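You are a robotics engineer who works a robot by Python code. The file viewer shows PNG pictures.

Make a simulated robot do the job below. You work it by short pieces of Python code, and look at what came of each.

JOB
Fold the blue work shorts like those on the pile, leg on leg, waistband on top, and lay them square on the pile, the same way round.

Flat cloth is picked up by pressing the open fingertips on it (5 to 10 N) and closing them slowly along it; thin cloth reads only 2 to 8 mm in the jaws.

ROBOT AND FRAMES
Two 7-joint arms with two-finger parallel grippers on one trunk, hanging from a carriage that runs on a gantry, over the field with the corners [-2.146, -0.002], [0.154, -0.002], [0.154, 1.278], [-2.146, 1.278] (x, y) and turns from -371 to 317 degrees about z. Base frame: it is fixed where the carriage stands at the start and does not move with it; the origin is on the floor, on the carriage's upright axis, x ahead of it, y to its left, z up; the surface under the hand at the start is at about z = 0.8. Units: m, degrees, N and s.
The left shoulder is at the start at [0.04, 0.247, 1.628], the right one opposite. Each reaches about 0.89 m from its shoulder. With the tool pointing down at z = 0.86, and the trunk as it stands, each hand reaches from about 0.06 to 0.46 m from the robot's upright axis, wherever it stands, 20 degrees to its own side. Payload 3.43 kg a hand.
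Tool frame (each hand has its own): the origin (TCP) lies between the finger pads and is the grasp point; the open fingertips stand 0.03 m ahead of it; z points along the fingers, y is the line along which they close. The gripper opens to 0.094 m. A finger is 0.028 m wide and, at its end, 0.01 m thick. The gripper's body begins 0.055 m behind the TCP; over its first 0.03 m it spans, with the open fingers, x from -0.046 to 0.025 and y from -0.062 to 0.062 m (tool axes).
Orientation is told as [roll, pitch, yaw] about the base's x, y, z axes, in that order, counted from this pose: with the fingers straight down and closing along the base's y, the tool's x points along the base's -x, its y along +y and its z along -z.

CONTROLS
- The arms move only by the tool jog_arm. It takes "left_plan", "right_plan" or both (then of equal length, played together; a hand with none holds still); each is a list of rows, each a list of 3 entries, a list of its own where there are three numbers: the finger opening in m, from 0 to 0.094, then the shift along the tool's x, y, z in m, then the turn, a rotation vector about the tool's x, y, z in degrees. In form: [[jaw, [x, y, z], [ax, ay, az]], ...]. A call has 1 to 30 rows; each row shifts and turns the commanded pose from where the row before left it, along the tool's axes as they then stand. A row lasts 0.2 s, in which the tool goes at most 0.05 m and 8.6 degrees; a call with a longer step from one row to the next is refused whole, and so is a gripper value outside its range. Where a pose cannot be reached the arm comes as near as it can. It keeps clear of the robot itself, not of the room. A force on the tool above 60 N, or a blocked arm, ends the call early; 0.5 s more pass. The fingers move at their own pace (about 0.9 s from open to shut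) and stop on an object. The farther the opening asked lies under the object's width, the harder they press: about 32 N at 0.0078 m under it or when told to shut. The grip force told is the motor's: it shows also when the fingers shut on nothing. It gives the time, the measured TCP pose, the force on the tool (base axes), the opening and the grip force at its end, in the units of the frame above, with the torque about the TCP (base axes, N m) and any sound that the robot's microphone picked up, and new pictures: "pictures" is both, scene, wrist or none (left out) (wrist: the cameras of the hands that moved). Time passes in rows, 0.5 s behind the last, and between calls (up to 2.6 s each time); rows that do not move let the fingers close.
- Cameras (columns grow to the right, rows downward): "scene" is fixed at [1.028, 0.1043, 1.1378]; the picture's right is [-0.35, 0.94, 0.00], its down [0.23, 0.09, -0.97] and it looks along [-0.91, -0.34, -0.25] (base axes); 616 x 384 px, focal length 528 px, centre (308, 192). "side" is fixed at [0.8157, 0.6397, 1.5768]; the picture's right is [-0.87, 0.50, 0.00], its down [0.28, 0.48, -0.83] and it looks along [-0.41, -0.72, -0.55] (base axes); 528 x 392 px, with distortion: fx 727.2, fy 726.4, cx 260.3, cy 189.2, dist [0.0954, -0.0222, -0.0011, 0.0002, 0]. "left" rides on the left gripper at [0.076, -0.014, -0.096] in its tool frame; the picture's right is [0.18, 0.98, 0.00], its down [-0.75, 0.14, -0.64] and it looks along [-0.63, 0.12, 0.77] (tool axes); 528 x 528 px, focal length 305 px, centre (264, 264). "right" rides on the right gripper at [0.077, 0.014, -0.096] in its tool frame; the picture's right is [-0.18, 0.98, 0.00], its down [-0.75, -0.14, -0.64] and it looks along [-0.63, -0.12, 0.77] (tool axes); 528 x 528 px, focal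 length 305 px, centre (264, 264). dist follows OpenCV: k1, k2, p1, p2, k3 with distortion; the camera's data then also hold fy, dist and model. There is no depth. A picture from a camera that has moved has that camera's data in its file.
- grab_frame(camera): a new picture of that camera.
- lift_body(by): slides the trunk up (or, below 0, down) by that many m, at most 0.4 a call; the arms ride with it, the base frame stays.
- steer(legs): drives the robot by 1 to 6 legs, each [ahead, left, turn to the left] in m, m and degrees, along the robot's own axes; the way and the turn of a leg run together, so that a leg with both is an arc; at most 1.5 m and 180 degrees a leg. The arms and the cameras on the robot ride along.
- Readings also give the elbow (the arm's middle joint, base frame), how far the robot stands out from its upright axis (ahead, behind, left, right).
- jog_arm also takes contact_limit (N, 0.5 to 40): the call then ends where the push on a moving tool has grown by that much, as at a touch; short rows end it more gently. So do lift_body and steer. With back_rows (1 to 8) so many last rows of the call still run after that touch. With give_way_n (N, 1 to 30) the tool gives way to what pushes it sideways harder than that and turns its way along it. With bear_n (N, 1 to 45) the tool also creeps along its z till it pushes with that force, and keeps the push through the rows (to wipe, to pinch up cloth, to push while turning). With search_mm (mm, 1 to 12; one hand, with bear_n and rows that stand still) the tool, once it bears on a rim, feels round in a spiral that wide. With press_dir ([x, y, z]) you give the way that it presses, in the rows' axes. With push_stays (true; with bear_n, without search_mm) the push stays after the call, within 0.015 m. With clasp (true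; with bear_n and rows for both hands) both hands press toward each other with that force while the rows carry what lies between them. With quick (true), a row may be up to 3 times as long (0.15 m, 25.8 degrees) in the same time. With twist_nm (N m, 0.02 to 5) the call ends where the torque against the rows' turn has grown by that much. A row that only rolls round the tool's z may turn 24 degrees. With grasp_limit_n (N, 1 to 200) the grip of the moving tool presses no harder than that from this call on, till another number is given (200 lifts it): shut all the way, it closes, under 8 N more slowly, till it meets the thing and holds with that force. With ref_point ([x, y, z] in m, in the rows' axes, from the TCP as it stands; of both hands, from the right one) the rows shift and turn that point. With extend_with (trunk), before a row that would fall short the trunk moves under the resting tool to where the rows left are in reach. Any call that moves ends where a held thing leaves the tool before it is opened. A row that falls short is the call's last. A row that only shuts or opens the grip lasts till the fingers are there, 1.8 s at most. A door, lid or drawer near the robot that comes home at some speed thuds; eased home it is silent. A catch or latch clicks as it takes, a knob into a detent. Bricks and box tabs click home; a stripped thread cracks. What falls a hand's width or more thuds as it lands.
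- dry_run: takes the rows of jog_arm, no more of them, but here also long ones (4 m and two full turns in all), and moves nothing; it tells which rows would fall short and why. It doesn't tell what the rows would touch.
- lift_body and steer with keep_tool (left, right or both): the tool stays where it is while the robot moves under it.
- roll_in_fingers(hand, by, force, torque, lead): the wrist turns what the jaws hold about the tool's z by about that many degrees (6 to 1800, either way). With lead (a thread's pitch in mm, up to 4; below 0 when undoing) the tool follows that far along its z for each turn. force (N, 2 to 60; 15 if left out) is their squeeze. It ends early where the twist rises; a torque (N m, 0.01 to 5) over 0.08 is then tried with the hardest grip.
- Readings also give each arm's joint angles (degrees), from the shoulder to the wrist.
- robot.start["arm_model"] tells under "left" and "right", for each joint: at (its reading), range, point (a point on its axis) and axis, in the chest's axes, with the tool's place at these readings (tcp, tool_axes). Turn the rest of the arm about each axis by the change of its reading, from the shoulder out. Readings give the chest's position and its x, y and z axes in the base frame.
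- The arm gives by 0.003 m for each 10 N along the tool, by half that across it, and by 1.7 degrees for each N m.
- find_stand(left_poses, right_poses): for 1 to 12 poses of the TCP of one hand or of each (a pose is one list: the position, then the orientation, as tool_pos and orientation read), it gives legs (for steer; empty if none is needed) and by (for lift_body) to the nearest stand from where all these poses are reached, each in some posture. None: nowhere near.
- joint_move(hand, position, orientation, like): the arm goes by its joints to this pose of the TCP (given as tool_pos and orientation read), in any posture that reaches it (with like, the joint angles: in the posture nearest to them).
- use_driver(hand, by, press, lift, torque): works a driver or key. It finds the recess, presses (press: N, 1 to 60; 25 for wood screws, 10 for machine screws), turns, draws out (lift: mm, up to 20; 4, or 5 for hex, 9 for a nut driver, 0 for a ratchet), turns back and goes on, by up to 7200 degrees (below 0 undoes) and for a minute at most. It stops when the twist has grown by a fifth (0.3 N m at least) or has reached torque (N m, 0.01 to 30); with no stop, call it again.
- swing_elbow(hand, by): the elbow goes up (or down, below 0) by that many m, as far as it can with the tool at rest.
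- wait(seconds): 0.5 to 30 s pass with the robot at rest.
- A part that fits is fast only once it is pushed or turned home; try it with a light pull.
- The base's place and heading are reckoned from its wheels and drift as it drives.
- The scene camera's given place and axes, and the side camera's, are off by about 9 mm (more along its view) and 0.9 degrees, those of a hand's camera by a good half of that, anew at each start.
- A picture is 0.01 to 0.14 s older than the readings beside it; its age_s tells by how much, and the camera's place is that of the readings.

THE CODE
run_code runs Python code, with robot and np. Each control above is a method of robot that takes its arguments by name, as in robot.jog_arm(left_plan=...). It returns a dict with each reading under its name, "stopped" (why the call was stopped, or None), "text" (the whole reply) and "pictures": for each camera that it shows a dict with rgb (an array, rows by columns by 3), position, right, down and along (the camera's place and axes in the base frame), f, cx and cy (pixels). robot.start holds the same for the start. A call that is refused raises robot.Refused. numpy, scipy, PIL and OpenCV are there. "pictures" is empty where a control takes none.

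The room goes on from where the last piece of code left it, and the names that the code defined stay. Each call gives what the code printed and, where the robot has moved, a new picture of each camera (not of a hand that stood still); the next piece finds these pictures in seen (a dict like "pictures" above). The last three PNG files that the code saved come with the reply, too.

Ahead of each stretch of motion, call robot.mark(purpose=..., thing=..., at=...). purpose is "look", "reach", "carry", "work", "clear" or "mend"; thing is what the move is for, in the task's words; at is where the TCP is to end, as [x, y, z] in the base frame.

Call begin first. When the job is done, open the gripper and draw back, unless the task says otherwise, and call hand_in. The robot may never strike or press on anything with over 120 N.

Request:
begin()

```text
The code runs in /workdir/runs/start0.
t: 0.0
left_tool_pos: [0.4981, 0.0981, 1.0567]
left_orientation: [0.0, 0.0, 0.0]
left_ft_force: [0.0, 0.0, 0.0]
left_moment: [0.0, 0.0, 0.0]
left_gripper_width: 0.094
left_finger_force: 0.1
left_joint angles: [15.6, -4.8, -17.2, 68.3, -1.8, -84.7, 19.6]
left_elbow: [0.16, 0.21, 1.312]
right_tool_pos: [0.4541, -0.3629, 1.1291]
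right_orientation: [0.0, 0.0, 0.0]
right_ft_force: [0.0, 0.0, 0.0]
right_moment: [0.0, 0.0, 0.0]
right_gripper_width: 0.094
right_finger_force: 0.1
right_joint angles: [6.1, 1.9, 15.4, 92.4, 1.2, -98.8, -16.7]
right_elbow: [0.106, -0.265, 1.295]
trunk travel left (down, up): [-0.781, 0.0]
robot x, y, heading: [0.0026, 0.0002, 0.0]
stands out: [0.55, 0.09, 0.31, 0.43]
chest position: [-0.0, 0.001, 1.628]
chest axes: [[1.0, 0.0, 0.0], [0.0, 1.0, 0.0], [0.0, 0.0, 1.0]]
at 0 s; pictures: scene, right, left, side
```

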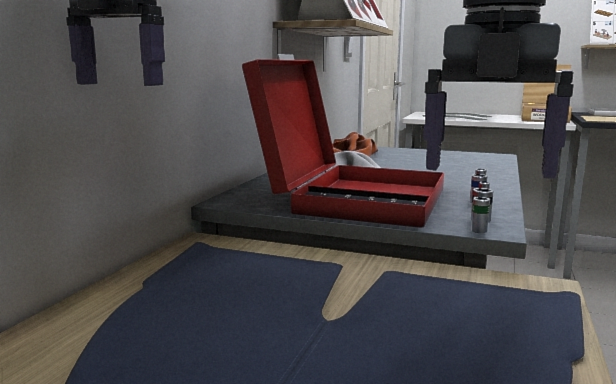

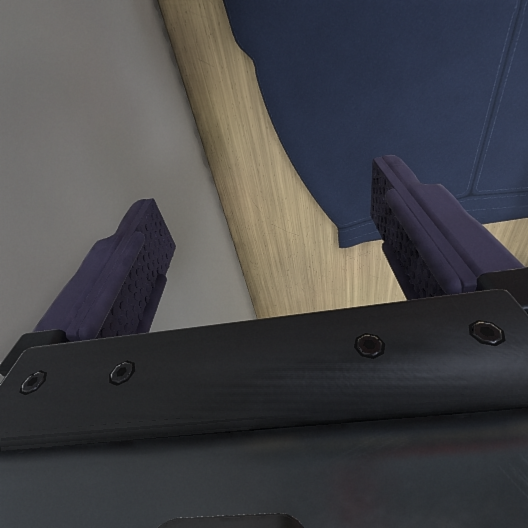

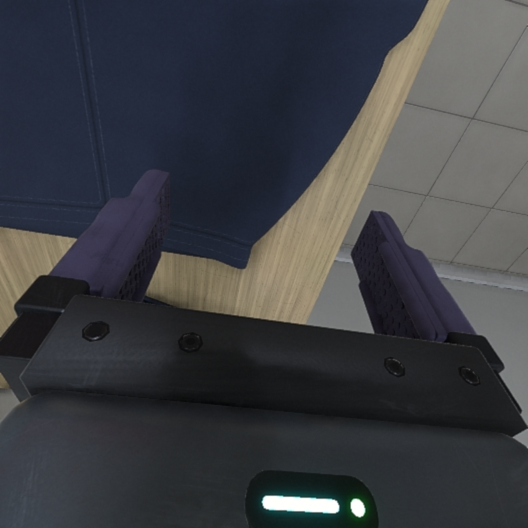

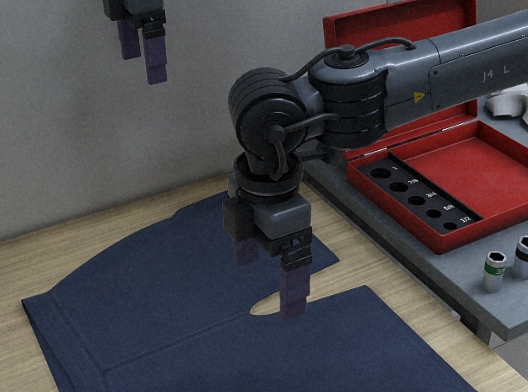

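```python
import numpy as np
from PIL import Image
s=robot.start
print(s.keys())
for k,v in s['pictures'].items():
    print(k,{a:(b if a!='rgb' else b.shape) for a,b in v.items()})
print(s['arm_model'])
print(s['text'])
for k,v in s['pictures'].items():
    im=Image.fromarray(v['rgb']); im.save(f'start_{k}.png')
    im.resize((im.width*2,im.height*2),Image.LANCZOS).save(f'start2_{k}.png')
```

```text
dict_keys(['stopped', 'text', 't', 'left_tool_pos', 'left_orientation', 'left_ft_force', 'left_moment', 'left_gripper_width', 'left_finger_force', 'left_joint angles', 'left_elbow', 'right_tool_pos', 'right_orientation', 'right_ft_force', 'right_moment', 'right_gripper_width', 'right_finger_force', 'right_joint angles', 'right_elbow', 'trunk travel left (down, up)', 'robot x, y, heading', 'stands out', 'chest position', 'chest axes', 'pictures', 'arm_model'])
scene {'position': array([1.028 , 0.1043, 1.1378]), 'right': array([-0.3468,  0.9379,  0.    ]), 'down': array([ 0.2312,  0.0855, -0.9691]), 'along': array([-0.909 , -0.3361, -0.2465]), 'f': 527.5, 'cx': 308.0, 'cy': 192.0, 'age_s': 0.111, 'rgb': (384, 616, 3)}
right {'position': array([ 0.3764, -0.348 ,  1.2256]), 'right': array([ 1.848e-01,  9.828e-01, -7.000e-04]), 'down': array([ 0.7534, -0.1411,  0.6422]), 'along': array([ 0.6311, -0.1192, -0.7665]), 'f': 305.0, 'cx': 264.0, 'cy': 264.0, 'age_s': 0.129, 'rgb': (528, 528, 3)}
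left {'position': array([0.4222, 0.0844, 1.1532]), 'right': array([-1.829e-01,  9.831e-01, -7.000e-04]), 'down': array([0.7541, 0.1407, 0.6415]), 'along': array([ 0.6308,  0.1168, -0.7671]), 'f': 305.0, 'cx': 264.0, 'cy': 264.0, 'age_s': 0.124, 'rgb': (528, 528, 3)}
side {'position': array([0.8157, 0.6397, 1.5768]), 'right': array([-0.8677,  0.497 ,  0.    ]), 'down': array([ 0.2753,  0.4807, -0.8325]), 'along': array([-0.4138, -0.7224, -0.554 ]), 'f': 727.2, 'cx': 260.3, 'cy': 189.2, 'fy': 726.4, 'dist': array([ 0.0954, -0.0222, -0.0011,  0.0002,  0.    ]), 'model': 'radial', 'age_s': 0.106, 'rgb': (392, 528, 3)}
{'left': {'at': [15.63, -4.8, -17.22, 68.29, -1.82, -84.65, 19.64], 'range': [[-66.0, 170.0], [-23.0, 147.0], [-147.0, 147.0], [2.0, 144.0], [-84.0, 84.0], [-115.0, 115.0], [-172.0, 172.0]], 'point': [[0.04, 0.1732, 0.0], [0.04, 0.2462, 0.0], [0.0673, 0.2377, -0.0975], [0.1595, 0.2086, -0.3163], [0.425, 0.1233, -0.374], [0.4983, 0.0971, -0.3813], [0.4982, 0.0971, -0.4363]], 'axis': [[0.0, -1.0, 0.0], [0.963, 0.0, 0.2694], [-0.2685, 0.0836, 0.9597], [-0.3066, -0.9518, -0.0028], [0.0883, -0.0314, 0.9956], [-0.3366, -0.9417, 0.0001], [0.0006, -0.0001, 1.0]], 'slides': [False, False, False, False, False, False, False], 'tcp': [0.4981, 0.0971, -0.5713], 'tool_axes': [[-1.0, 0.0005, 0.0006], [0.0005, 1.0, 0.0001], [-0.0006, 0.0001, -1.0]]}, 'right': {'at': [6.11, 1.87, 15.42, 92.41, 1.15, -98.8, -16.67], 'range': [[-66.0, 170.0], [-23.0, 147.0], [-147.0, 147.0], [2.0, 144.0], [-84.0, 84.0], [-115.0, 115.0], [-172.0, 172.0]], 'point': [[0.04, -0.1732, 0.0], [0.04, -0.2462, 0.0], [0.0508, -0.2495, -0.101], [0.106, -0.2656, -0.3332], [0.3801, -0.3417, -0.3208], [0.4541, -0.3638, -0.3089], [0.4541, -0.3638, -0.3639]], 'axis': [[0.0, -1.0, 0.0], [-0.9943, 0.0, -0.1064], [0.1064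, -0.0326, -0.9938], [-0.2677, -0.9635, 0.003], [0.1466, -0.0438, -0.9882], [-0.2868, -0.958, -0.0001], [0.0, 0.0001, -1.0]], 'slides': [False, False, False, False, False, False, False], 'tcp': [0.4541, -0.3638, -0.4989], 'tool_axes': [[-1.0, 0.0, 0.0], [0.0, 1.0, 0.0001], [0.0, 0.0001, -1.0]]}}
t: 0.0
left_tool_pos: [0.4981, 0.0981, 1.0567]
left_orientation: [0.0, 0.0, 0.0]
left_ft_force: [0.0, 0.0, 0.0]
left_moment: [0.0, 0.0, 0.0]
left_gripper_width: 0.094
left_finger_force: 0.1
left_joint angles: [15.6, -4.8, -17.2, 68.3, -1.8, -84.7, 19.6]
left_elbow: [0.16, 0.21, 1.312]
right_tool_pos: [0.4541, -0.3629, 1.1291]
right_orientation: [0.0, 0.0, 0.0]
right_ft_force: [0.0, 0.0, 0.0]
right_moment: [0.0, 0.0, 0.0]
right_gripper_width: 0.094
right_finger_force: 0.1
right_joint angles: [6.1, 1.9, 15.4, 92.4, 1.2, -98.8, -16.7]
right_elbow: [0.106, -0.265, 1.295]
trunk travel left (down, up): [-0.781, 0.0]
robot x, y, heading: [0.0026, 0.0002, 0.0]
stands out: [0.55, 0.09, 0.31, 0.43]
chest position: [-0.0, 0.001, 1.628]
chest axes: [[1.0, 0.0, 0.0], [0.0, 1.0, 0.0], [0.0, 0.0, 1.0]]
at 0 s; pictures: start2_left.png, start_side.png, start2_side.png
```

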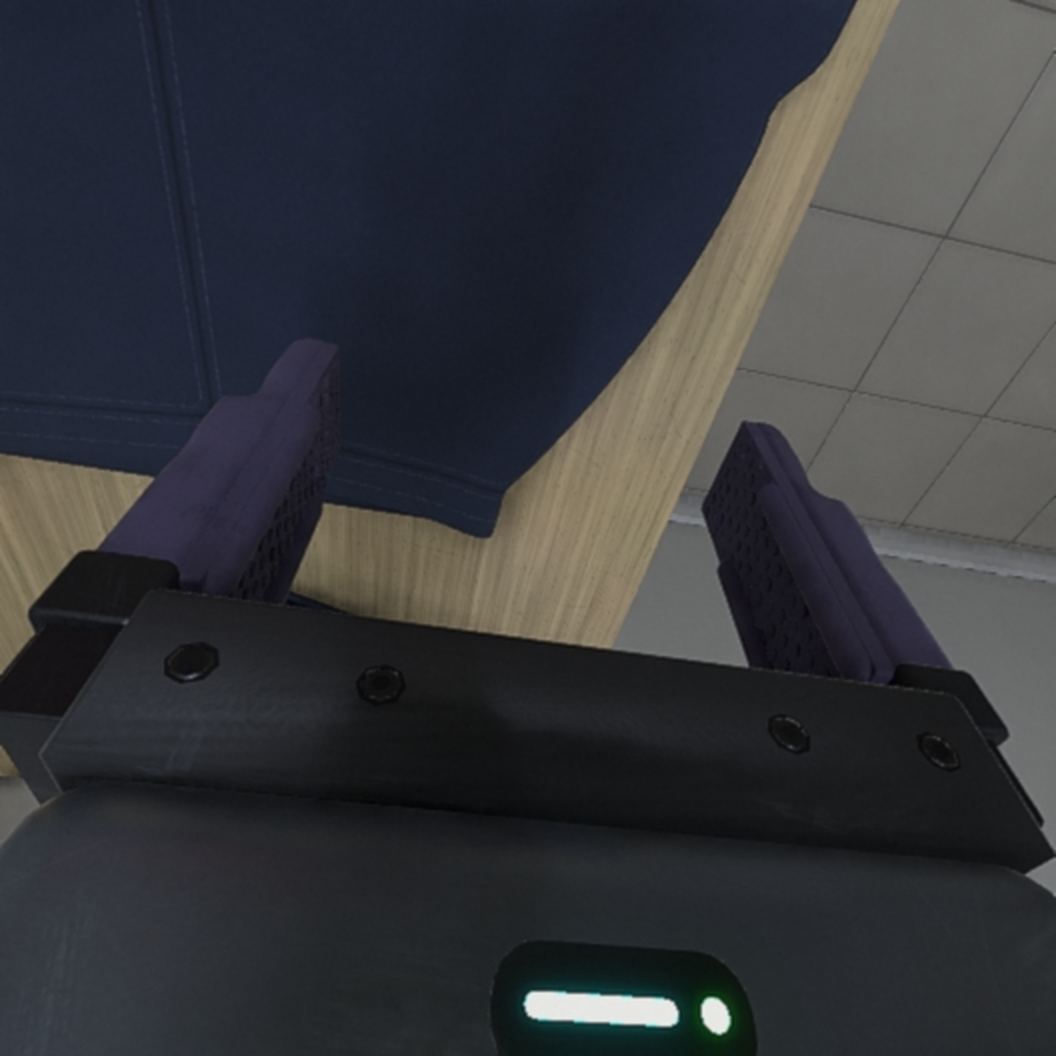

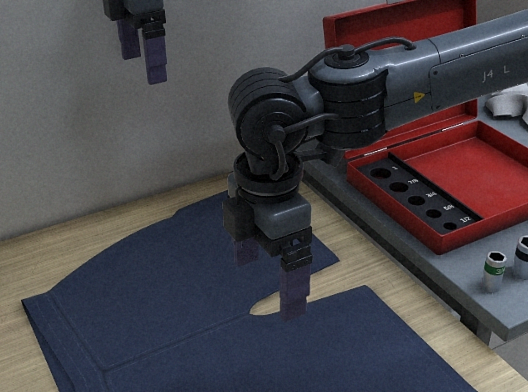

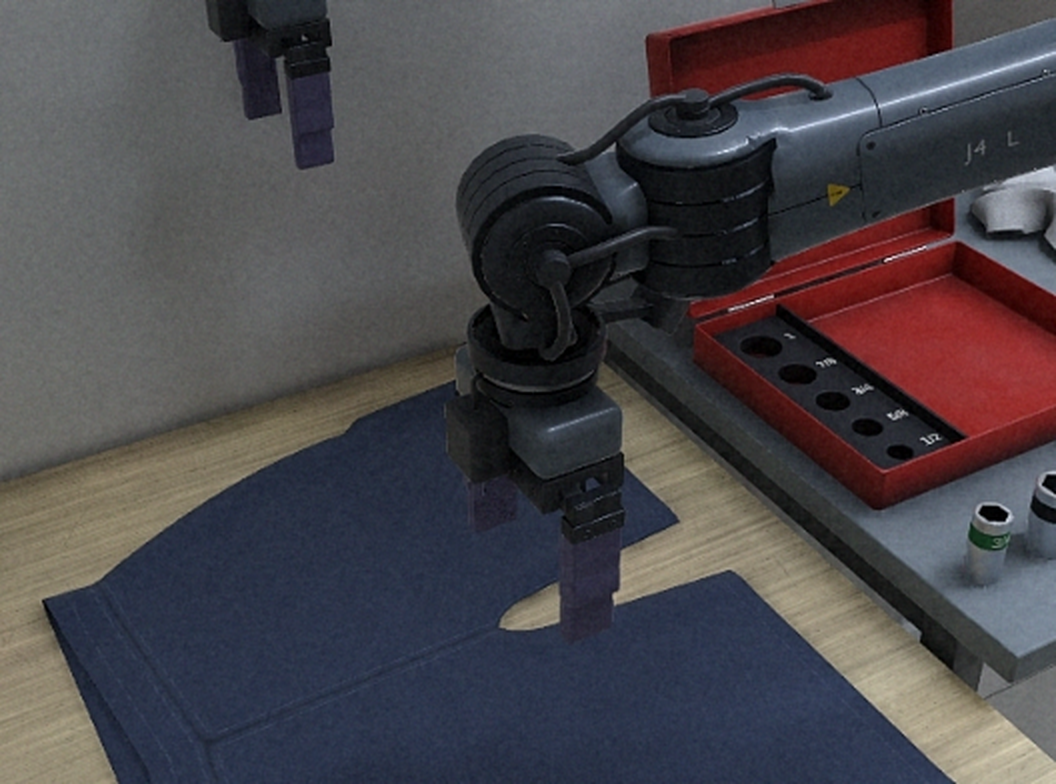

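```python
import cv2
from PIL import ImageDraw
def proj(c,P):
    P=np.asarray(P,float); d=P-c['position']
    x=d@c['right']; y=d@c['down']; z=d@c['along']
    x=x/z;y=y/z
    if 'dist' in c and c.get('dist') is not None:
        k1,k2,p1,p2,k3=c['dist']; r2=x*x+y*y
        rad=1+k1*r2+k2*r2**2+k3*r2**3
        x,y=x*rad+2*p1*x*y+p2*(r2+2*x*x), y*rad+p1*(r2+2*y*y)+2*p2*x*y
    fy=c.get('fy',c['f'])
    return np.stack([c['cx']+c['f']*x,c['cy']+fy*y],-1),z
def ray(c,u,v):
    x=(u-c['cx'])/c['f']; y=(v-c['cy'])/c.get('fy',c['f'])
    if 'dist' in c and c.get('dist') is not None:
        p=cv2.undistortPoints(np.array([[[x,y]]],float),np.eye(3),np.array(c['dist'],float))[0,0]; x,y=p
    d=c['along']+x*c['right']+y*c['down']
    return d/np.linalg.norm(d)
def onz(c,u,v,z=0.8):
    d=ray(c,u,v); t=(z-c['position'][2])/d[2]
    return c['position']+t*d
def topview(c,z=0.8,xr=(0.0,1.1),yr=(-0.55,0.45),res=0.001,grid=True,gain=1.0):
    # picture: up = +x, left = +y
    xs=np.arange(xr[1],xr[0],-res); ys=np.arange(yr[1],yr[0],-res)
    X,Y=np.meshgrid(xs,ys,indexing='ij')
    P=np.stack([X,Y,np.full_like(X,z)],-1)
    uv,d=proj(c,P)
    uv[d<=0.01]=-10
    im=cv2.remap(c['rgb'],uv[...,0].astype(np.float32)-0.5,uv[...,1].astype(np.float32)-0.5,cv2.INTER_CUBIC)
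    im=(255*np.clip(im/255.*gain,0,1)**0.75).astype(np.uint8)
    im=Image.fromarray(im)
    if grid:
        dr=ImageDraw.Draw(im,'RGBA')
        for x in np.arange(np.ceil(xr[0]*10)/10,xr[1],0.1):
            r=(xr[1]-x)/res; dr.line([(0,r),(im.width,r)],fill=(255,255,0,70)); dr.text((2,r),f'x{x:.1f}',fill=(255,255,0,255))
        for y in np.arange(np.ceil(yr[0]*10)/10,yr[1],0.1):
            r=(yr[1]-y)/res; dr.line([(r,0),(r,im.height)],fill=(255,255,0,70)); dr.text((r+2,2),f'y{y:.1f}',fill=(255,255,0,255))
    return im
P0=robot.start['pictures']
ims=[topview(P0[k],res=0.0015) for k in ['scene','side','left','right']]
w,h=ims[0].size
M=Image.new('RGB',(2*w,2*h))
for i,im in enumerate(ims): M.paste(im,((i%2)*w,(i//2)*h))
M.save('top0.png')
```

```text
at 0 s; pictures: top0.png
```

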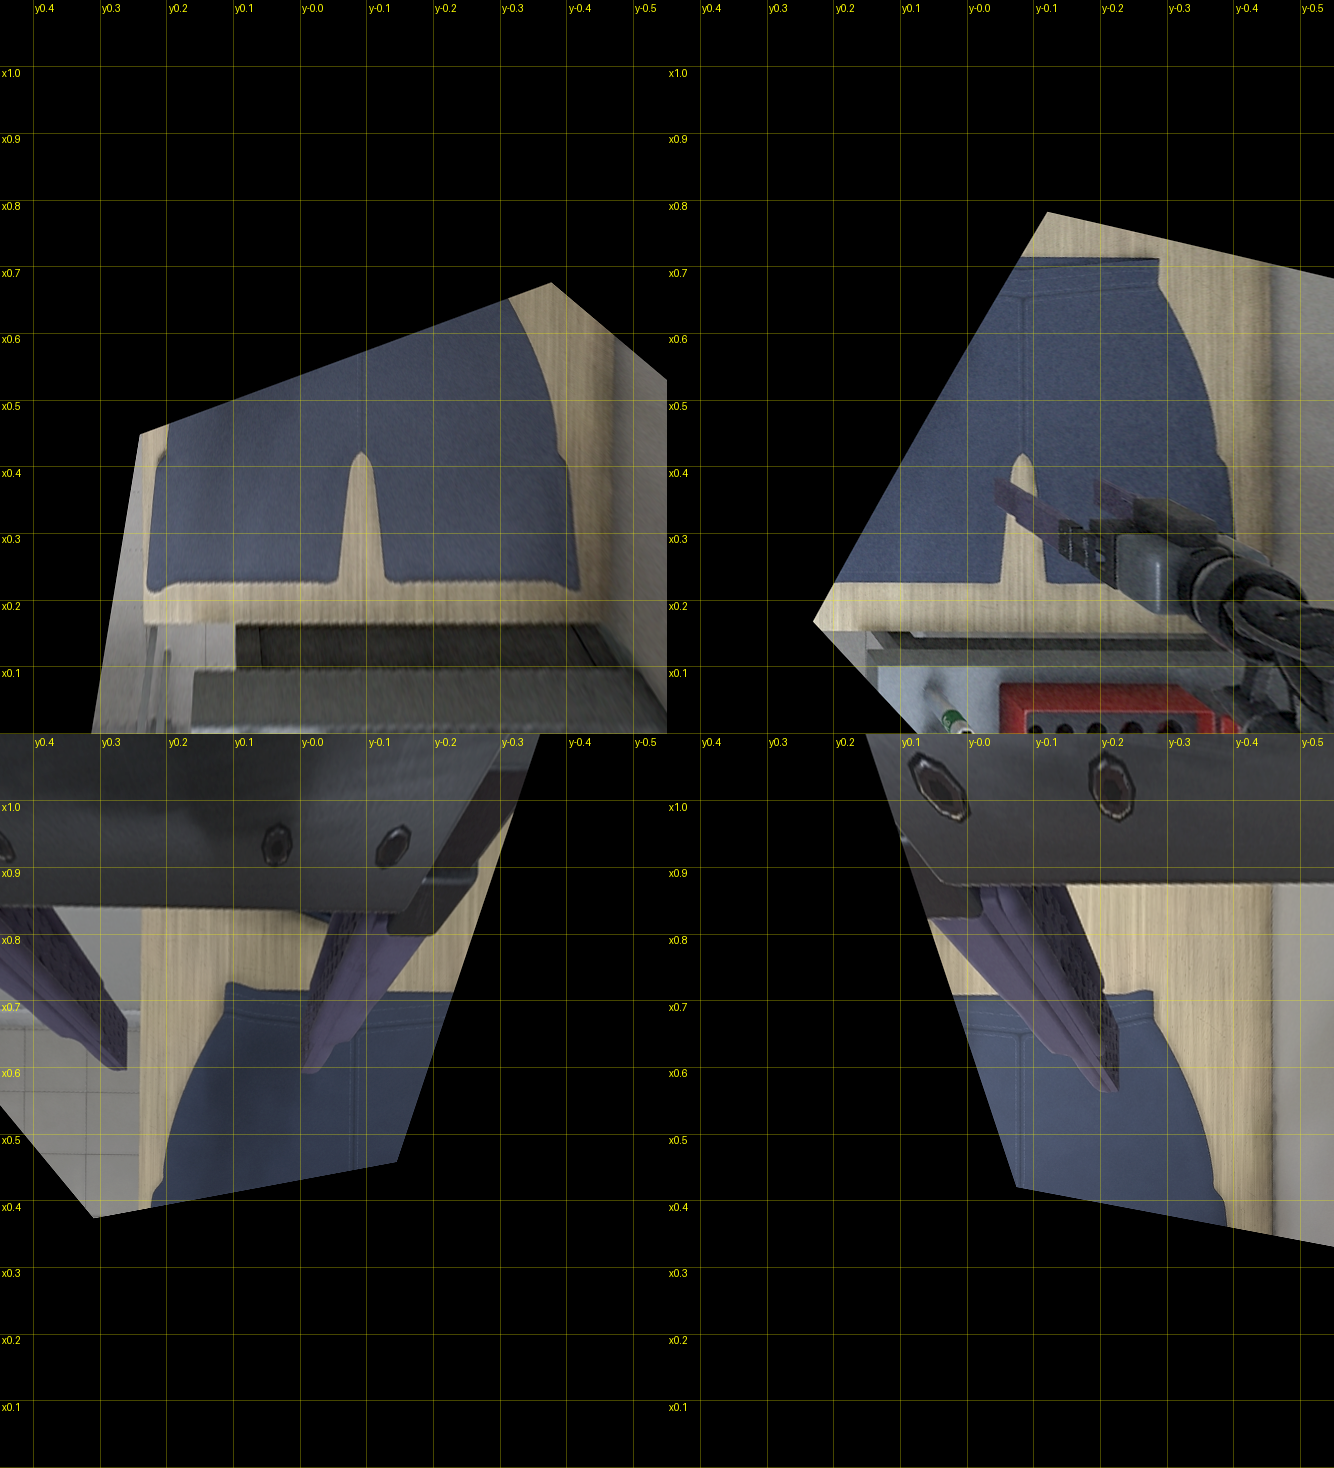

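```python
from scipy.spatial.transform import Rotation as Rot, Slerp
R0=np.diag([-1.,1,-1])
def ori2R(o): return Rot.from_euler('xyz',o,degrees=True).as_matrix()@R0
def R2ori(R): return Rot.from_matrix(R@R0.T).as_euler('xyz',degrees=True)
last=robot.start
def pose(h,r=None):
    r=r or last
    return np.array(r[h+'_tool_pos'],float),ori2R(r[h+'_orientation'])
def rows_from(p,R,poses,jaws):
    rows=[]
    for (q,S),j in zip(poses,jaws):
        d=R.T@(q-p); rv=Rot.from_matrix(R.T@S).as_rotvec(degrees=True)
        rows.append([float(j),[float(a) for a in d],[float(a) for a in rv]])
        p,R=q,S
    return rows
def ease(n):
    t=np.arange(1,n+1)/n
    return 0.5*t+0.5*(3*t*t-2*t**3)
def line(p,R,q,S,n):
    sl=Slerp([0,1],Rot.from_matrix([R,S]))
    return [(p+(q-p)*t,sl(min(t,1)).as_matrix()) for t in ease(n)]
def nrows(p,R,q,S,v=0.04,w=6.5):
    return int(max(1,np.ceil(np.linalg.norm(q-p)/v),np.ceil(np.degrees(Rot.from_matrix(R.T@S).magnitude())/w)))
def show(r,keys=('tool_pos','orientation','ft_force','gripper_width','finger_force','joint angles','elbow')):
    print('t',r['t'],'stopped',r['stopped'])
    for h in ('left','right'):
        print(h,{k:np.round(r[h+'_'+k],4).tolist() for k in keys})
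    print('base',r['robot x, y, heading'],'chest',r['chest position'],'out',r['stands out'])
p,R=pose('left')
q=np.array([0.63,0.04,1.13]); S=ori2R([0,-28,-20])
n=nrows(p,R,q,S)+1
rows=rows_from(p,R,line(p,R,q,S,n),[0.094]*n)
print(robot.dry_run(left_plan=rows)['text'])
robot.mark(purpose='look',thing='the pile of folded shorts',at=q.tolist())
last=robot.jog_arm(left_plan=rows)
show(last)
```

```text
every row is in reach
t 1.9 stopped None
left {'tool_pos': [0.6307, 0.0394, 1.1296], 'orientation': [0.1, -28.0, -20.1], 'ft_force': [1.1, 1.5, -0.3], 'gripper_width': 0.094, 'finger_force': 0.0, 'joint angles': [26.2, -4.7, -21.5, 62.4, -8.2, -60.2, 10.7], 'elbow': [0.215, 0.208, 1.339]}
right {'tool_pos': [0.4541, -0.3629, 1.1291], 'orientation': [0.0, 0.0, 0.0], 'ft_force': [-0.1, 0.2, -0.1], 'gripper_width': 0.094, 'finger_force': 0.1, 'joint angles': [6.1, 1.9, 15.4, 92.4, 1.2, -98.8, -16.7], 'elbow': [0.106, -0.265, 1.295]}
base [0.0026, 0.0002, 0.0] chest [-0.0, 0.0009, 1.628] out [0.68, 0.09, 0.31, 0.43]
at 2 s; pictures: scene, left, side
```

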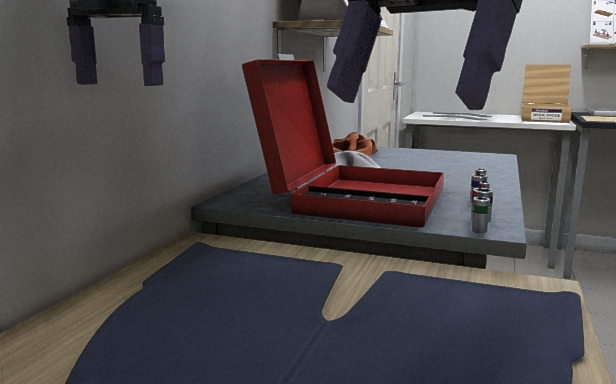

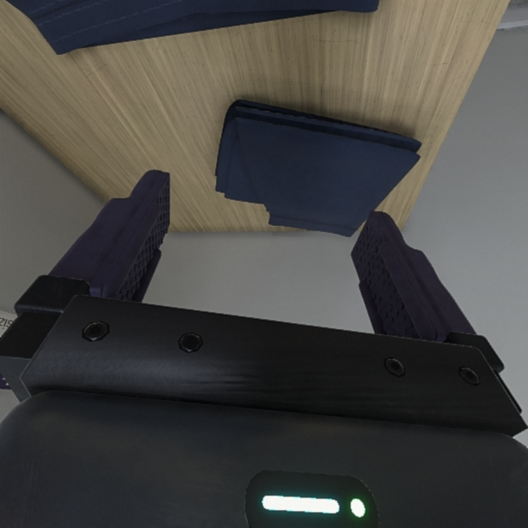

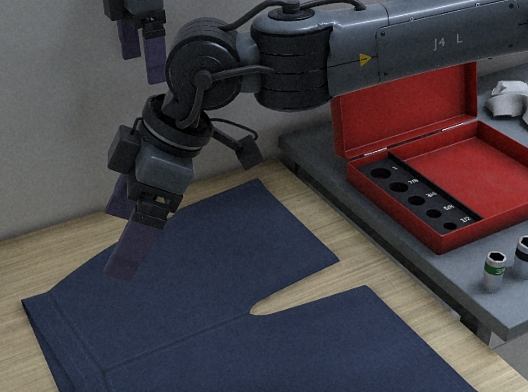

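```python
def grab(cam,n=6):
    fs=[]
    for i in range(n):
        r=robot.grab_frame(camera=cam)
        c=r['pictures'][cam] if 'pictures' in r else r
        fs.append(c['rgb'].astype(np.float32))
    c=dict(c); c['f32']=np.mean(fs,0); c['rgb']=np.clip(c['f32']+0.5,0,255).astype(np.uint8); c['sd']=float(np.std(fs,0).mean())
    return c
def crop(c,box,k=4,gain=2.2,gam=0.8):
    a=c.get('f32',c['rgb']).astype(np.float32)[box[1]:box[3],box[0]:box[2]]
    a=cv2.resize(a,None,fx=k,fy=k,interpolation=cv2.INTER_CUBIC)
    return Image.fromarray((255*np.clip(a/255*gain,0,1)**gam).astype(np.uint8))
L1=grab('left',10); print(L1['sd'],{a:b for a,b in L1.items() if a not in('rgb','f32')})
SD1=grab('side',6); SC1=grab('scene',6)
crop(L1,(195,80,445,255),5,3.0).save('pile1.png')
topview(L1,z=0.825,xr=(0.6,1.3),yr=(-0.5,0.3),res=0.0007,gain=1.8).save('pile_top.png')
```

```text
3.9875829219818115 {'position': array([0.5203, 0.0652, 1.1788]), 'right': array([ 0.1856,  0.9789, -0.0862]), 'down': array([0.3904, 0.007 , 0.9206]), 'along': array([ 0.9018, -0.2045, -0.3808]), 'f': 305.0, 'cx': 264.0, 'cy': 264.0, 'age_s': 0.122, 'sd': 3.9875829219818115}
at 2 s; pictures: pile1.png, pile_top.png
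```

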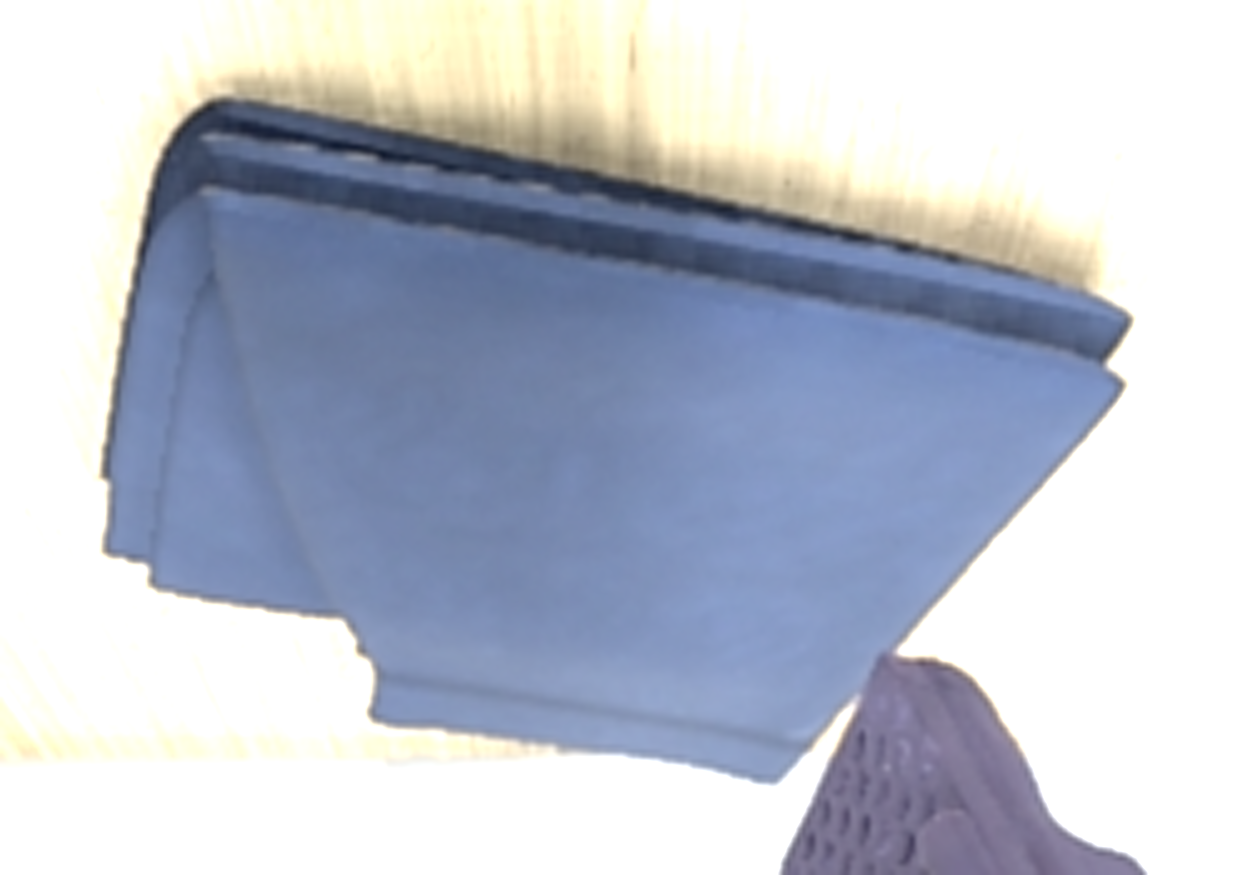

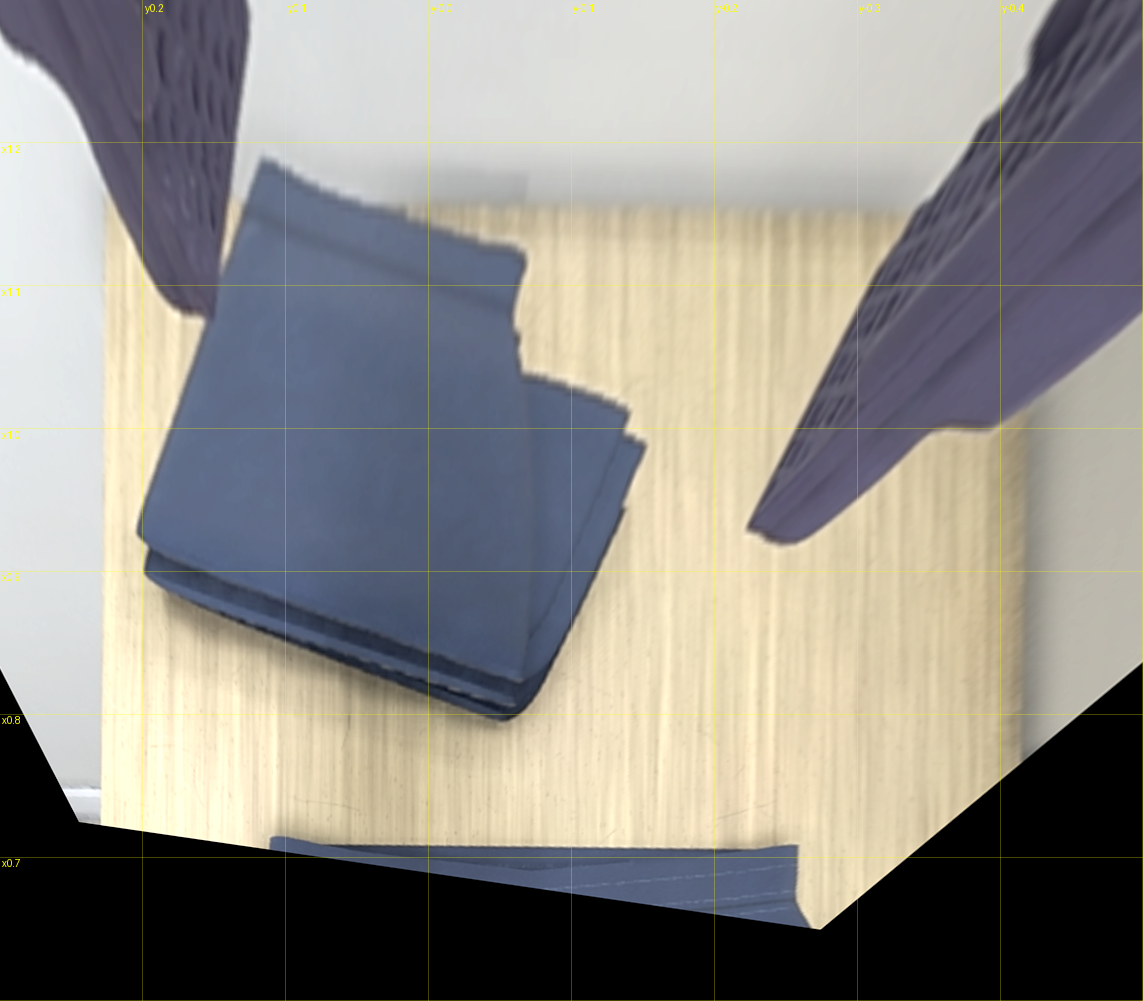

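```python
def tri(obs):
    A=np.zeros((3,3));b=np.zeros(3);rs=[]
    for c,(u,v) in obs:
        d=ray(c,u,v);M=np.eye(3)-np.outer(d,d);A+=M;b+=M@c['position'];rs.append((M,c['position']))
    X=np.linalg.solve(A,b)
    return X,[float(np.linalg.norm(M@(X-o))) for M,o in rs]
crop(SC1,(0,0,616,384),2,1.5).save('sc1.png'); crop(SD1,(0,0,528,392),2,1.5).save('sd1.png')
for name,a,b in [('crotch',(329,321),(250,313)),('R hem inner',(342,265),(339,261)),('L hem inner',(385,271),(366,285)),('R hem outer',(199,242),(258,178)),
   ('box corner front top',(291,194),(348,162)),('lid top front',(244,64),(324,18)),('box near corner',(426,206),(441,238)),('grey table corner',(526,244),(508,330))]:
    X,e=tri([(SC1,a),(SD1,b)]); print(name,X.round(3),np.round(e,4), onz(SC1,*a).round(3), onz(SD1,*b).round(3))
```

```text
crotch [ 0.416 -0.091  0.795] [0.0018 0.0018] [ 0.423 -0.09   0.8  ] [ 0.42  -0.084  0.8  ]
R hem inner [ 0.222 -0.13   0.794] [0.0036 0.0036] [ 0.23 -0.13  0.8 ] [ 0.229 -0.119  0.8  ]
L hem inner [ 0.22  -0.057  0.794] [0.0026 0.0026] [ 0.23  -0.056  0.8  ] [ 0.226 -0.048  0.8  ]
R hem outer [ 0.219 -0.412  0.801] [0.0018 0.0018] [ 0.214 -0.417  0.8  ] [ 0.22 -0.41  0.8 ]
box corner front top [ 0.111 -0.269  0.881] [0.0016 0.0016] [-0.183 -0.39   0.8  ] [ 0.03  -0.371  0.8  ]
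lid top front [ 0.118 -0.359  1.125] [0.0014 0.0014] [-26.458 -13.91    0.8  ] [-0.382 -1.073  0.8  ]
box near corner [ 0.12  -0.009  0.884] [0.0026 0.0026] [-0.189 -0.05   0.8  ] [ 0.039 -0.083  0.8  ]
grey table corner [0.139 0.158 0.84 ] [0.0029 0.0029] [0.011 0.163 0.8  ] [0.105 0.135 0.8  ]
at 2 s; pictures: sc1.png, sd1.png
```

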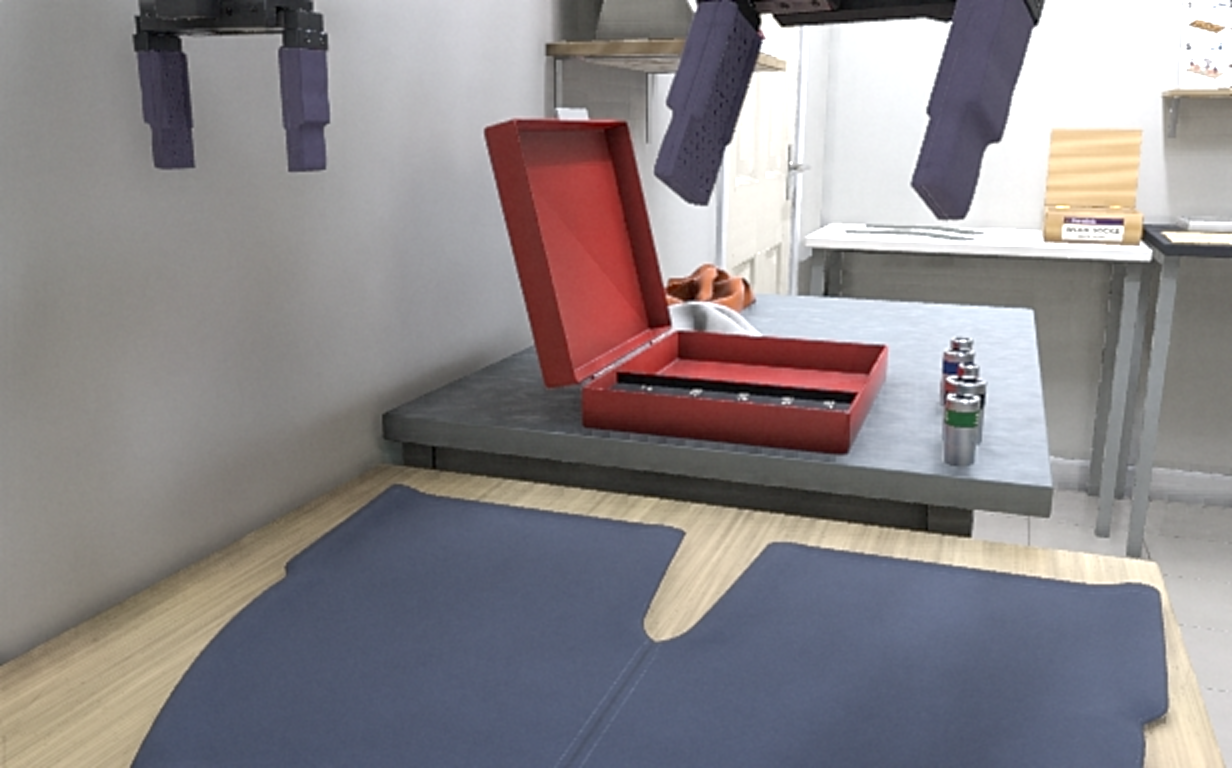

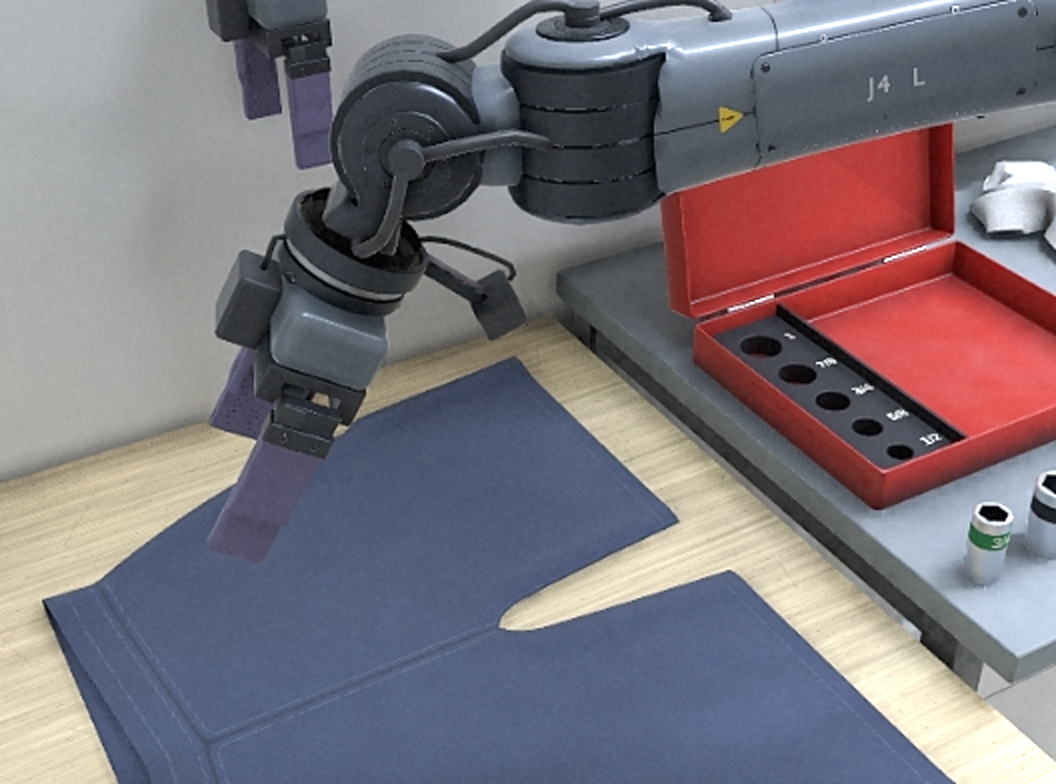

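```python
from scipy.optimize import least_squares
AM=robot.start['arm_model']
def rotm(ax,a):
    x,y,z=ax; c,s=np.cos(a),np.sin(a); C=1-c
    return np.array([[c+x*x*C,x*y*C-z*s,x*z*C+y*s],[y*x*C+z*s,c+y*y*C,y*z*C-x*s],[z*x*C-y*s,z*y*C+x*s,c+z*z*C]])
AMn={h:dict(at=np.array(AM[h]['at']),pt=np.array(AM[h]['point']),ax=np.array([np.array(a)/np.linalg.norm(a) for a in AM[h]['axis']]),rg=np.array(AM[h]['range']),tcp=np.array(AM[h]['tcp']),T=np.array(AM[h]['tool_axes']).T) for h in AM}
def fk(h,q):
    m=AMn[h]; R=np.eye(3); t=np.zeros(3); pts=[]; axs=[]
    for i in range(7):
        pts.append(R@m['pt'][i]+t); axs.append(R@m['ax'][i])
        Ri=rotm(m['ax'][i],np.radians(q[i]-m['at'][i])); ti=m['pt'][i]-Ri@m['pt'][i]
        t=R@ti+t; R=R@Ri
    return R@m['tcp']+t,R@m['T'],np.array(pts),np.array(axs)
print(fk('left',last['left_joint angles'])[0]+last['chest position'],last['left_tool_pos'],R2ori(fk('left',last['left_joint angles'])[1]))
def Rz(d): return rotm((0,0,1),np.radians(d))
def ik(h,p,R,st,q0,it=40):
    # st = x,y,heading,chest z ; least-change IK from q0
    B=Rz(st[2]); c=np.array([st[0],st[1],st[3]]); p=B.T@(p-c); R=B.T@R
    q=np.array(q0,float); rg=AMn[h]['rg']
    for k in range(it):
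        t,T,pts,axs=fk(h,q)
        e=np.r_[p-t,0.25*Rot.from_matrix(R@T.T).as_rotvec()]
        if np.linalg.norm(e)<2e-4: break
        J=np.vstack([np.cross(axs,t-pts).T,0.25*axs.T])
        w=np.ones(7)
        for _ in range(3):
            Jw=J*w; dq=np.degrees(w*(Jw.T@np.linalg.solve(Jw@Jw.T+2e-4*np.eye(6),e)))
            bad=((q<=rg[:,0]+2.01)&(dq<0))|((q>=rg[:,1]-2.01)&(dq>0))
            if not bad.any(): break
            w[bad]=0
        dq*=min(1,12/max(np.abs(dq).max(),1e-9))
        q=np.clip(q+dq,rg[:,0]+2,rg[:,1]-2)
    t,T,pts,axs=fk(h,q)
    return q,np.linalg.norm(p-t),np.degrees(Rot.from_matrix(R@T.T).magnitude()),pts@B.T+c
def boxd(P,lo,hi): return np.linalg.norm(np.maximum(0,np.maximum(np.array(lo)-P,P-np.array(hi))),axis=-1)
def clear(pts):
    P=np.vstack([np.linspace(pts[1],pts[3],8),np.linspace(pts[3],pts[5],10)])
    return min(boxd(P,(-0.08,-0.37,0.84),(0.125,-0.27,1.14)).min(),boxd(P,(-0.8,-0.46,0.5),(0.14,0.16,0.91)).min()),(P[:,1]+0.455).min()
YC=-0.085
def foldposes(x,a,yaw,rollend,n=9):
    out=[]
    for th in np.linspace(0,np.pi,n):
        R=Rot.from_euler('x',rollend*th/np.pi,degrees=True).as_matrix()@ori2R([0,0,yaw])
        tip=np.array([x,YC+a*np.cos(th),0.803+a*0.92*np.sin(th)])
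        out.append((tip-0.03*R[:,2],R))
    return out
res=[]
for hd in (-15,-30,-45,-60):
  for yc in (0.0,0.08,0.16,0.24):
    for cz in (1.36,1.44,1.52):
      st=(0.15,yc,hd,cz); o=[]
      for h,x,a,yaw,q0 in (('left',0.64,0.16,0,[15,5,-17,68,0,-70,0]),('right',0.275,0.255,0,[6,2,15,92,0,-80,0])):
        q=q0; E=0; cl=9; cw=9; mg=999
        for p,R in foldposes(x,a,yaw,15):
            q,e,er,pts=ik(h,p,R,st,q); E=max(E,e+er*0.003); c1,c2=clear(pts); cl=min(cl,c1); cw=min(cw,c2)
            mg=min(mg,np.minimum(q-AMn[h]['rg'][:,0],AMn[h]['rg'][:,1]-q).min())
        o+= [E,cl,cw,mg]
      if o[0]<0.003 and o[4]<0.003: print(st,np.round(o,3))
```

```text
[0.63058068 0.03993226 1.1292036 ] [0.6307, 0.0394, 1.1296] [  0.1141411  -27.95718523 -20.1588311 ]
(0.15, 0.0, -60, 1.52) [0.    0.325 0.153 9.977 0.    0.034 0.058 2.05 ]
at 2 s; pictures: none, as the robot has not moved
```

```python
def ikopt(h,p,R,st,q0,wq=0.0003,cmin=0.12,wmin=0.10,mm=10):
    B=Rz(st[2]); c=np.array([st[0],st[1],st[3]]); rg=AMn[h]['rg']; q0=np.array(q0,float)
    def f(q):
        t,T,pts,axs=fk(h,q); pw=pts@B.T+c; c1,c2=clear(pw)
        mg=np.minimum(q-rg[:,0],rg[:,1]-q)
        return np.r_[10*(B@t+c-p),3*Rot.from_matrix(B@T@R.T).as_rotvec(),wq*(q-q0),0.5*max(0,cmin-c1),0.5*max(0,wmin-c2),0.003*np.maximum(0,mm-mg)]
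    s=least_squares(f,np.clip(q0,rg[:,0]+1,rg[:,1]-1),bounds=(rg[:,0],rg[:,1]),x_scale=30,max_nfev=40,ftol=1e-4,xtol=1e-4)
    q=s.x; t,T,pts,axs=fk(h,q)
    return q,np.linalg.norm(B@t+c-p),np.degrees(Rot.from_matrix(B@T@R.T).magnitude()),pts@B.T+c
import time; t0=time.time()
for hd,yc,cz in [(-20,0.05,1.36),(-30,0.0,1.40),(-30,0.08,1.36),(-45,0.05,1.44),(-45,0.12,1.38),(-45,0.16,1.32),(-60,0.1,1.44),(-60,0.18,1.36),(-60,0.22,1.30),(-75,0.15,1.40),(-75,0.2,1.34)]:
      st=(0.15,yc,hd,cz); o=[]
      for h,x,a,yaw,q0 in (('left',0.64,0.16,0,[15,5,-17,68,0,-70,0]),('right',0.275,0.255,0,[6,2,15,92,0,-80,0])):
        q=q0; E=0; cl=9; cw=9; mg=999; qs=[]
        for p,R in foldposes(x,a,yaw,10,5):
            q,e,er,pts=ikopt(h,p,R,st,q); E=max(E,e+er*0.003); c1,c2=clear(pts); cl=min(cl,c1); cw=min(cw,c2)
            mg=min(mg,np.minimum(q-AMn[h]['rg'][:,0],AMn[h]['rg'][:,1]-q).min()); qs.append(q)
        o+= [E,cl,cw,mg]
      print(st,np.round(o,3).tolist(),np.round(qs[0]).tolist(),np.round(qs[2]).tolist(),np.round(qs[-1]).tolist())
print(time.time()-t0)
```

```text
(0.15, 0.05, -20, 1.36) [0.051, 0.232, 0.217, 0.0, 0.081, 0.059, 0.077, 0.0] [1.0, -2.0, -89.0, 93.0, 16.0, -95.0, 53.0] [-24.0, 10.0, -40.0, 144.0, -7.0, -115.0, 26.0] [-18.0, -17.0, 29.0, 116.0, 3.0, -100.0, -56.0]
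(0.15, 0.0, -30, 1.4) [0.0, 0.223, 0.172, 1.38, 0.033, 0.036, 0.077, 0.0] [-3.0, -13.0, -95.0, 73.0, 30.0, -86.0, 35.0] [-19.0, 13.0, -53.0, 143.0, -6.0, -115.0, 29.0] [-18.0, -16.0, 21.0, 107.0, -33.0, -93.0, -22.0]
(0.15, 0.08, -30, 1.36) [0.029, 0.248, 0.196, 0.0, 0.079, 0.069, 0.077, 0.0] [1.0, 1.0, -89.0, 96.0, 8.0, -95.0, 51.0] [-21.0, 11.0, -39.0, 144.0, -0.0, -115.0, 11.0] [-8.0, -16.0, 30.0, 108.0, -21.0, -102.0, -41.0]
(0.15, 0.05, -45, 1.44) [0.0, 0.261, 0.172, 6.049, 0.016, 0.036, 0.077, 0.0] [-4.0, -7.0, -96.0, 74.0, 24.0, -81.0, 27.0] [-14.0, 10.0, -51.0, 135.0, 0.0, -115.0, 7.0] [-6.0, -7.0, 3.0, 88.0, -4.0, -89.0, -44.0]
(0.15, 0.12, -45, 1.38) [0.014, 0.27, 0.183, 0.0, 0.062, 0.062, 0.077, 0.0] [0.0, 4.0, -89.0, 96.0, 4.0, -92.0, 40.0] [-19.0, 8.0, -38.0, 142.0, -0.0, -115.0, -7.0] [3.0, -9.0, 16.0, 89.0, -26.0, -100.0, -34.0]
(0.15, 0.16, -45, 1.32) [0.04, 0.294, 0.187, 0.0, 0.114, 0.071, 0.077, 0.0] [-5.0, 7.0, -77.0, 109.0, -16.0, -102.0, 47.0] [-17.0, 5.0, -31.0, 144.0, 0.0, -115.0, -14.0] [9.0, -9.0, 20.0, 93.0, -23.0, -109.0, -40.0]
(0.15, 0.1, -60, 1.44) [0.0, 0.267, 0.172, 5.359, 0.026, 0.049, 0.077, 0.0] [-2.0, -1.0, -96.0, 81.0, 14.0, -82.0, 22.0] [-10.0, 4.0, -49.0, 127.0, 0.0, -115.0, -11.0] [11.0, -9.0, -9.0, 67.0, 13.0, -87.0, -62.0]
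(0.15, 0.18, -60, 1.36) [0.026, 0.292, 0.172, 0.0, 0.089, 0.062, 0.077, 0.0] [-2.0, 7.0, -82.0, 103.0, -9.0, -95.0, 31.0] [-9.0, 1.0, -37.0, 132.0, -0.0, -115.0, -23.0] [20.0, -7.0, -2.0, 68.0, -1.0, -97.0, -54.0]
(0.15, 0.22, -60, 1.3) [0.061, 0.308, 0.172, 0.0, 0.133, 0.051, 0.077, 0.0] [-14.0, 2.0, -61.0, 112.0, -41.0, -107.0, 40.0] [-6.0, -1.0, -32.0, 134.0, 0.0, -115.0, -28.0] [27.0, -7.0, 3.0, 69.0, -11.0, -104.0, -48.0]
(0.15, 0.15, -75, 1.4) [0.006, 0.245, 0.172, 0.0, 0.06, 0.057, 0.077, 0.0] [0.0, 3.0, -93.0, 92.0, -3.0, -89.0, 22.0] [-3.0, -3.0, -50.0, 120.0, -0.0, -115.0, -25.0] [29.0, -16.0, -15.0, 45.0, 5.0, -85.0, -59.0]
(0.15, 0.2, -75, 1.34) [0.047, 0.274, 0.172, 0.0, 0.103, 0.065, 0.077, 0.0] [-4.0, 5.0, -80.0, 104.0, -20.0, -99.0, 24.0] [1.0, -7.0, -44.0, 121.0, -0.0, -115.0, -30.0] [36.0, -16.0, -12.0, 44.0, 3.0, -91.0, -59.0]
2.9175620079040527
at 2 s; pictures: none, as the robot has not moved
```

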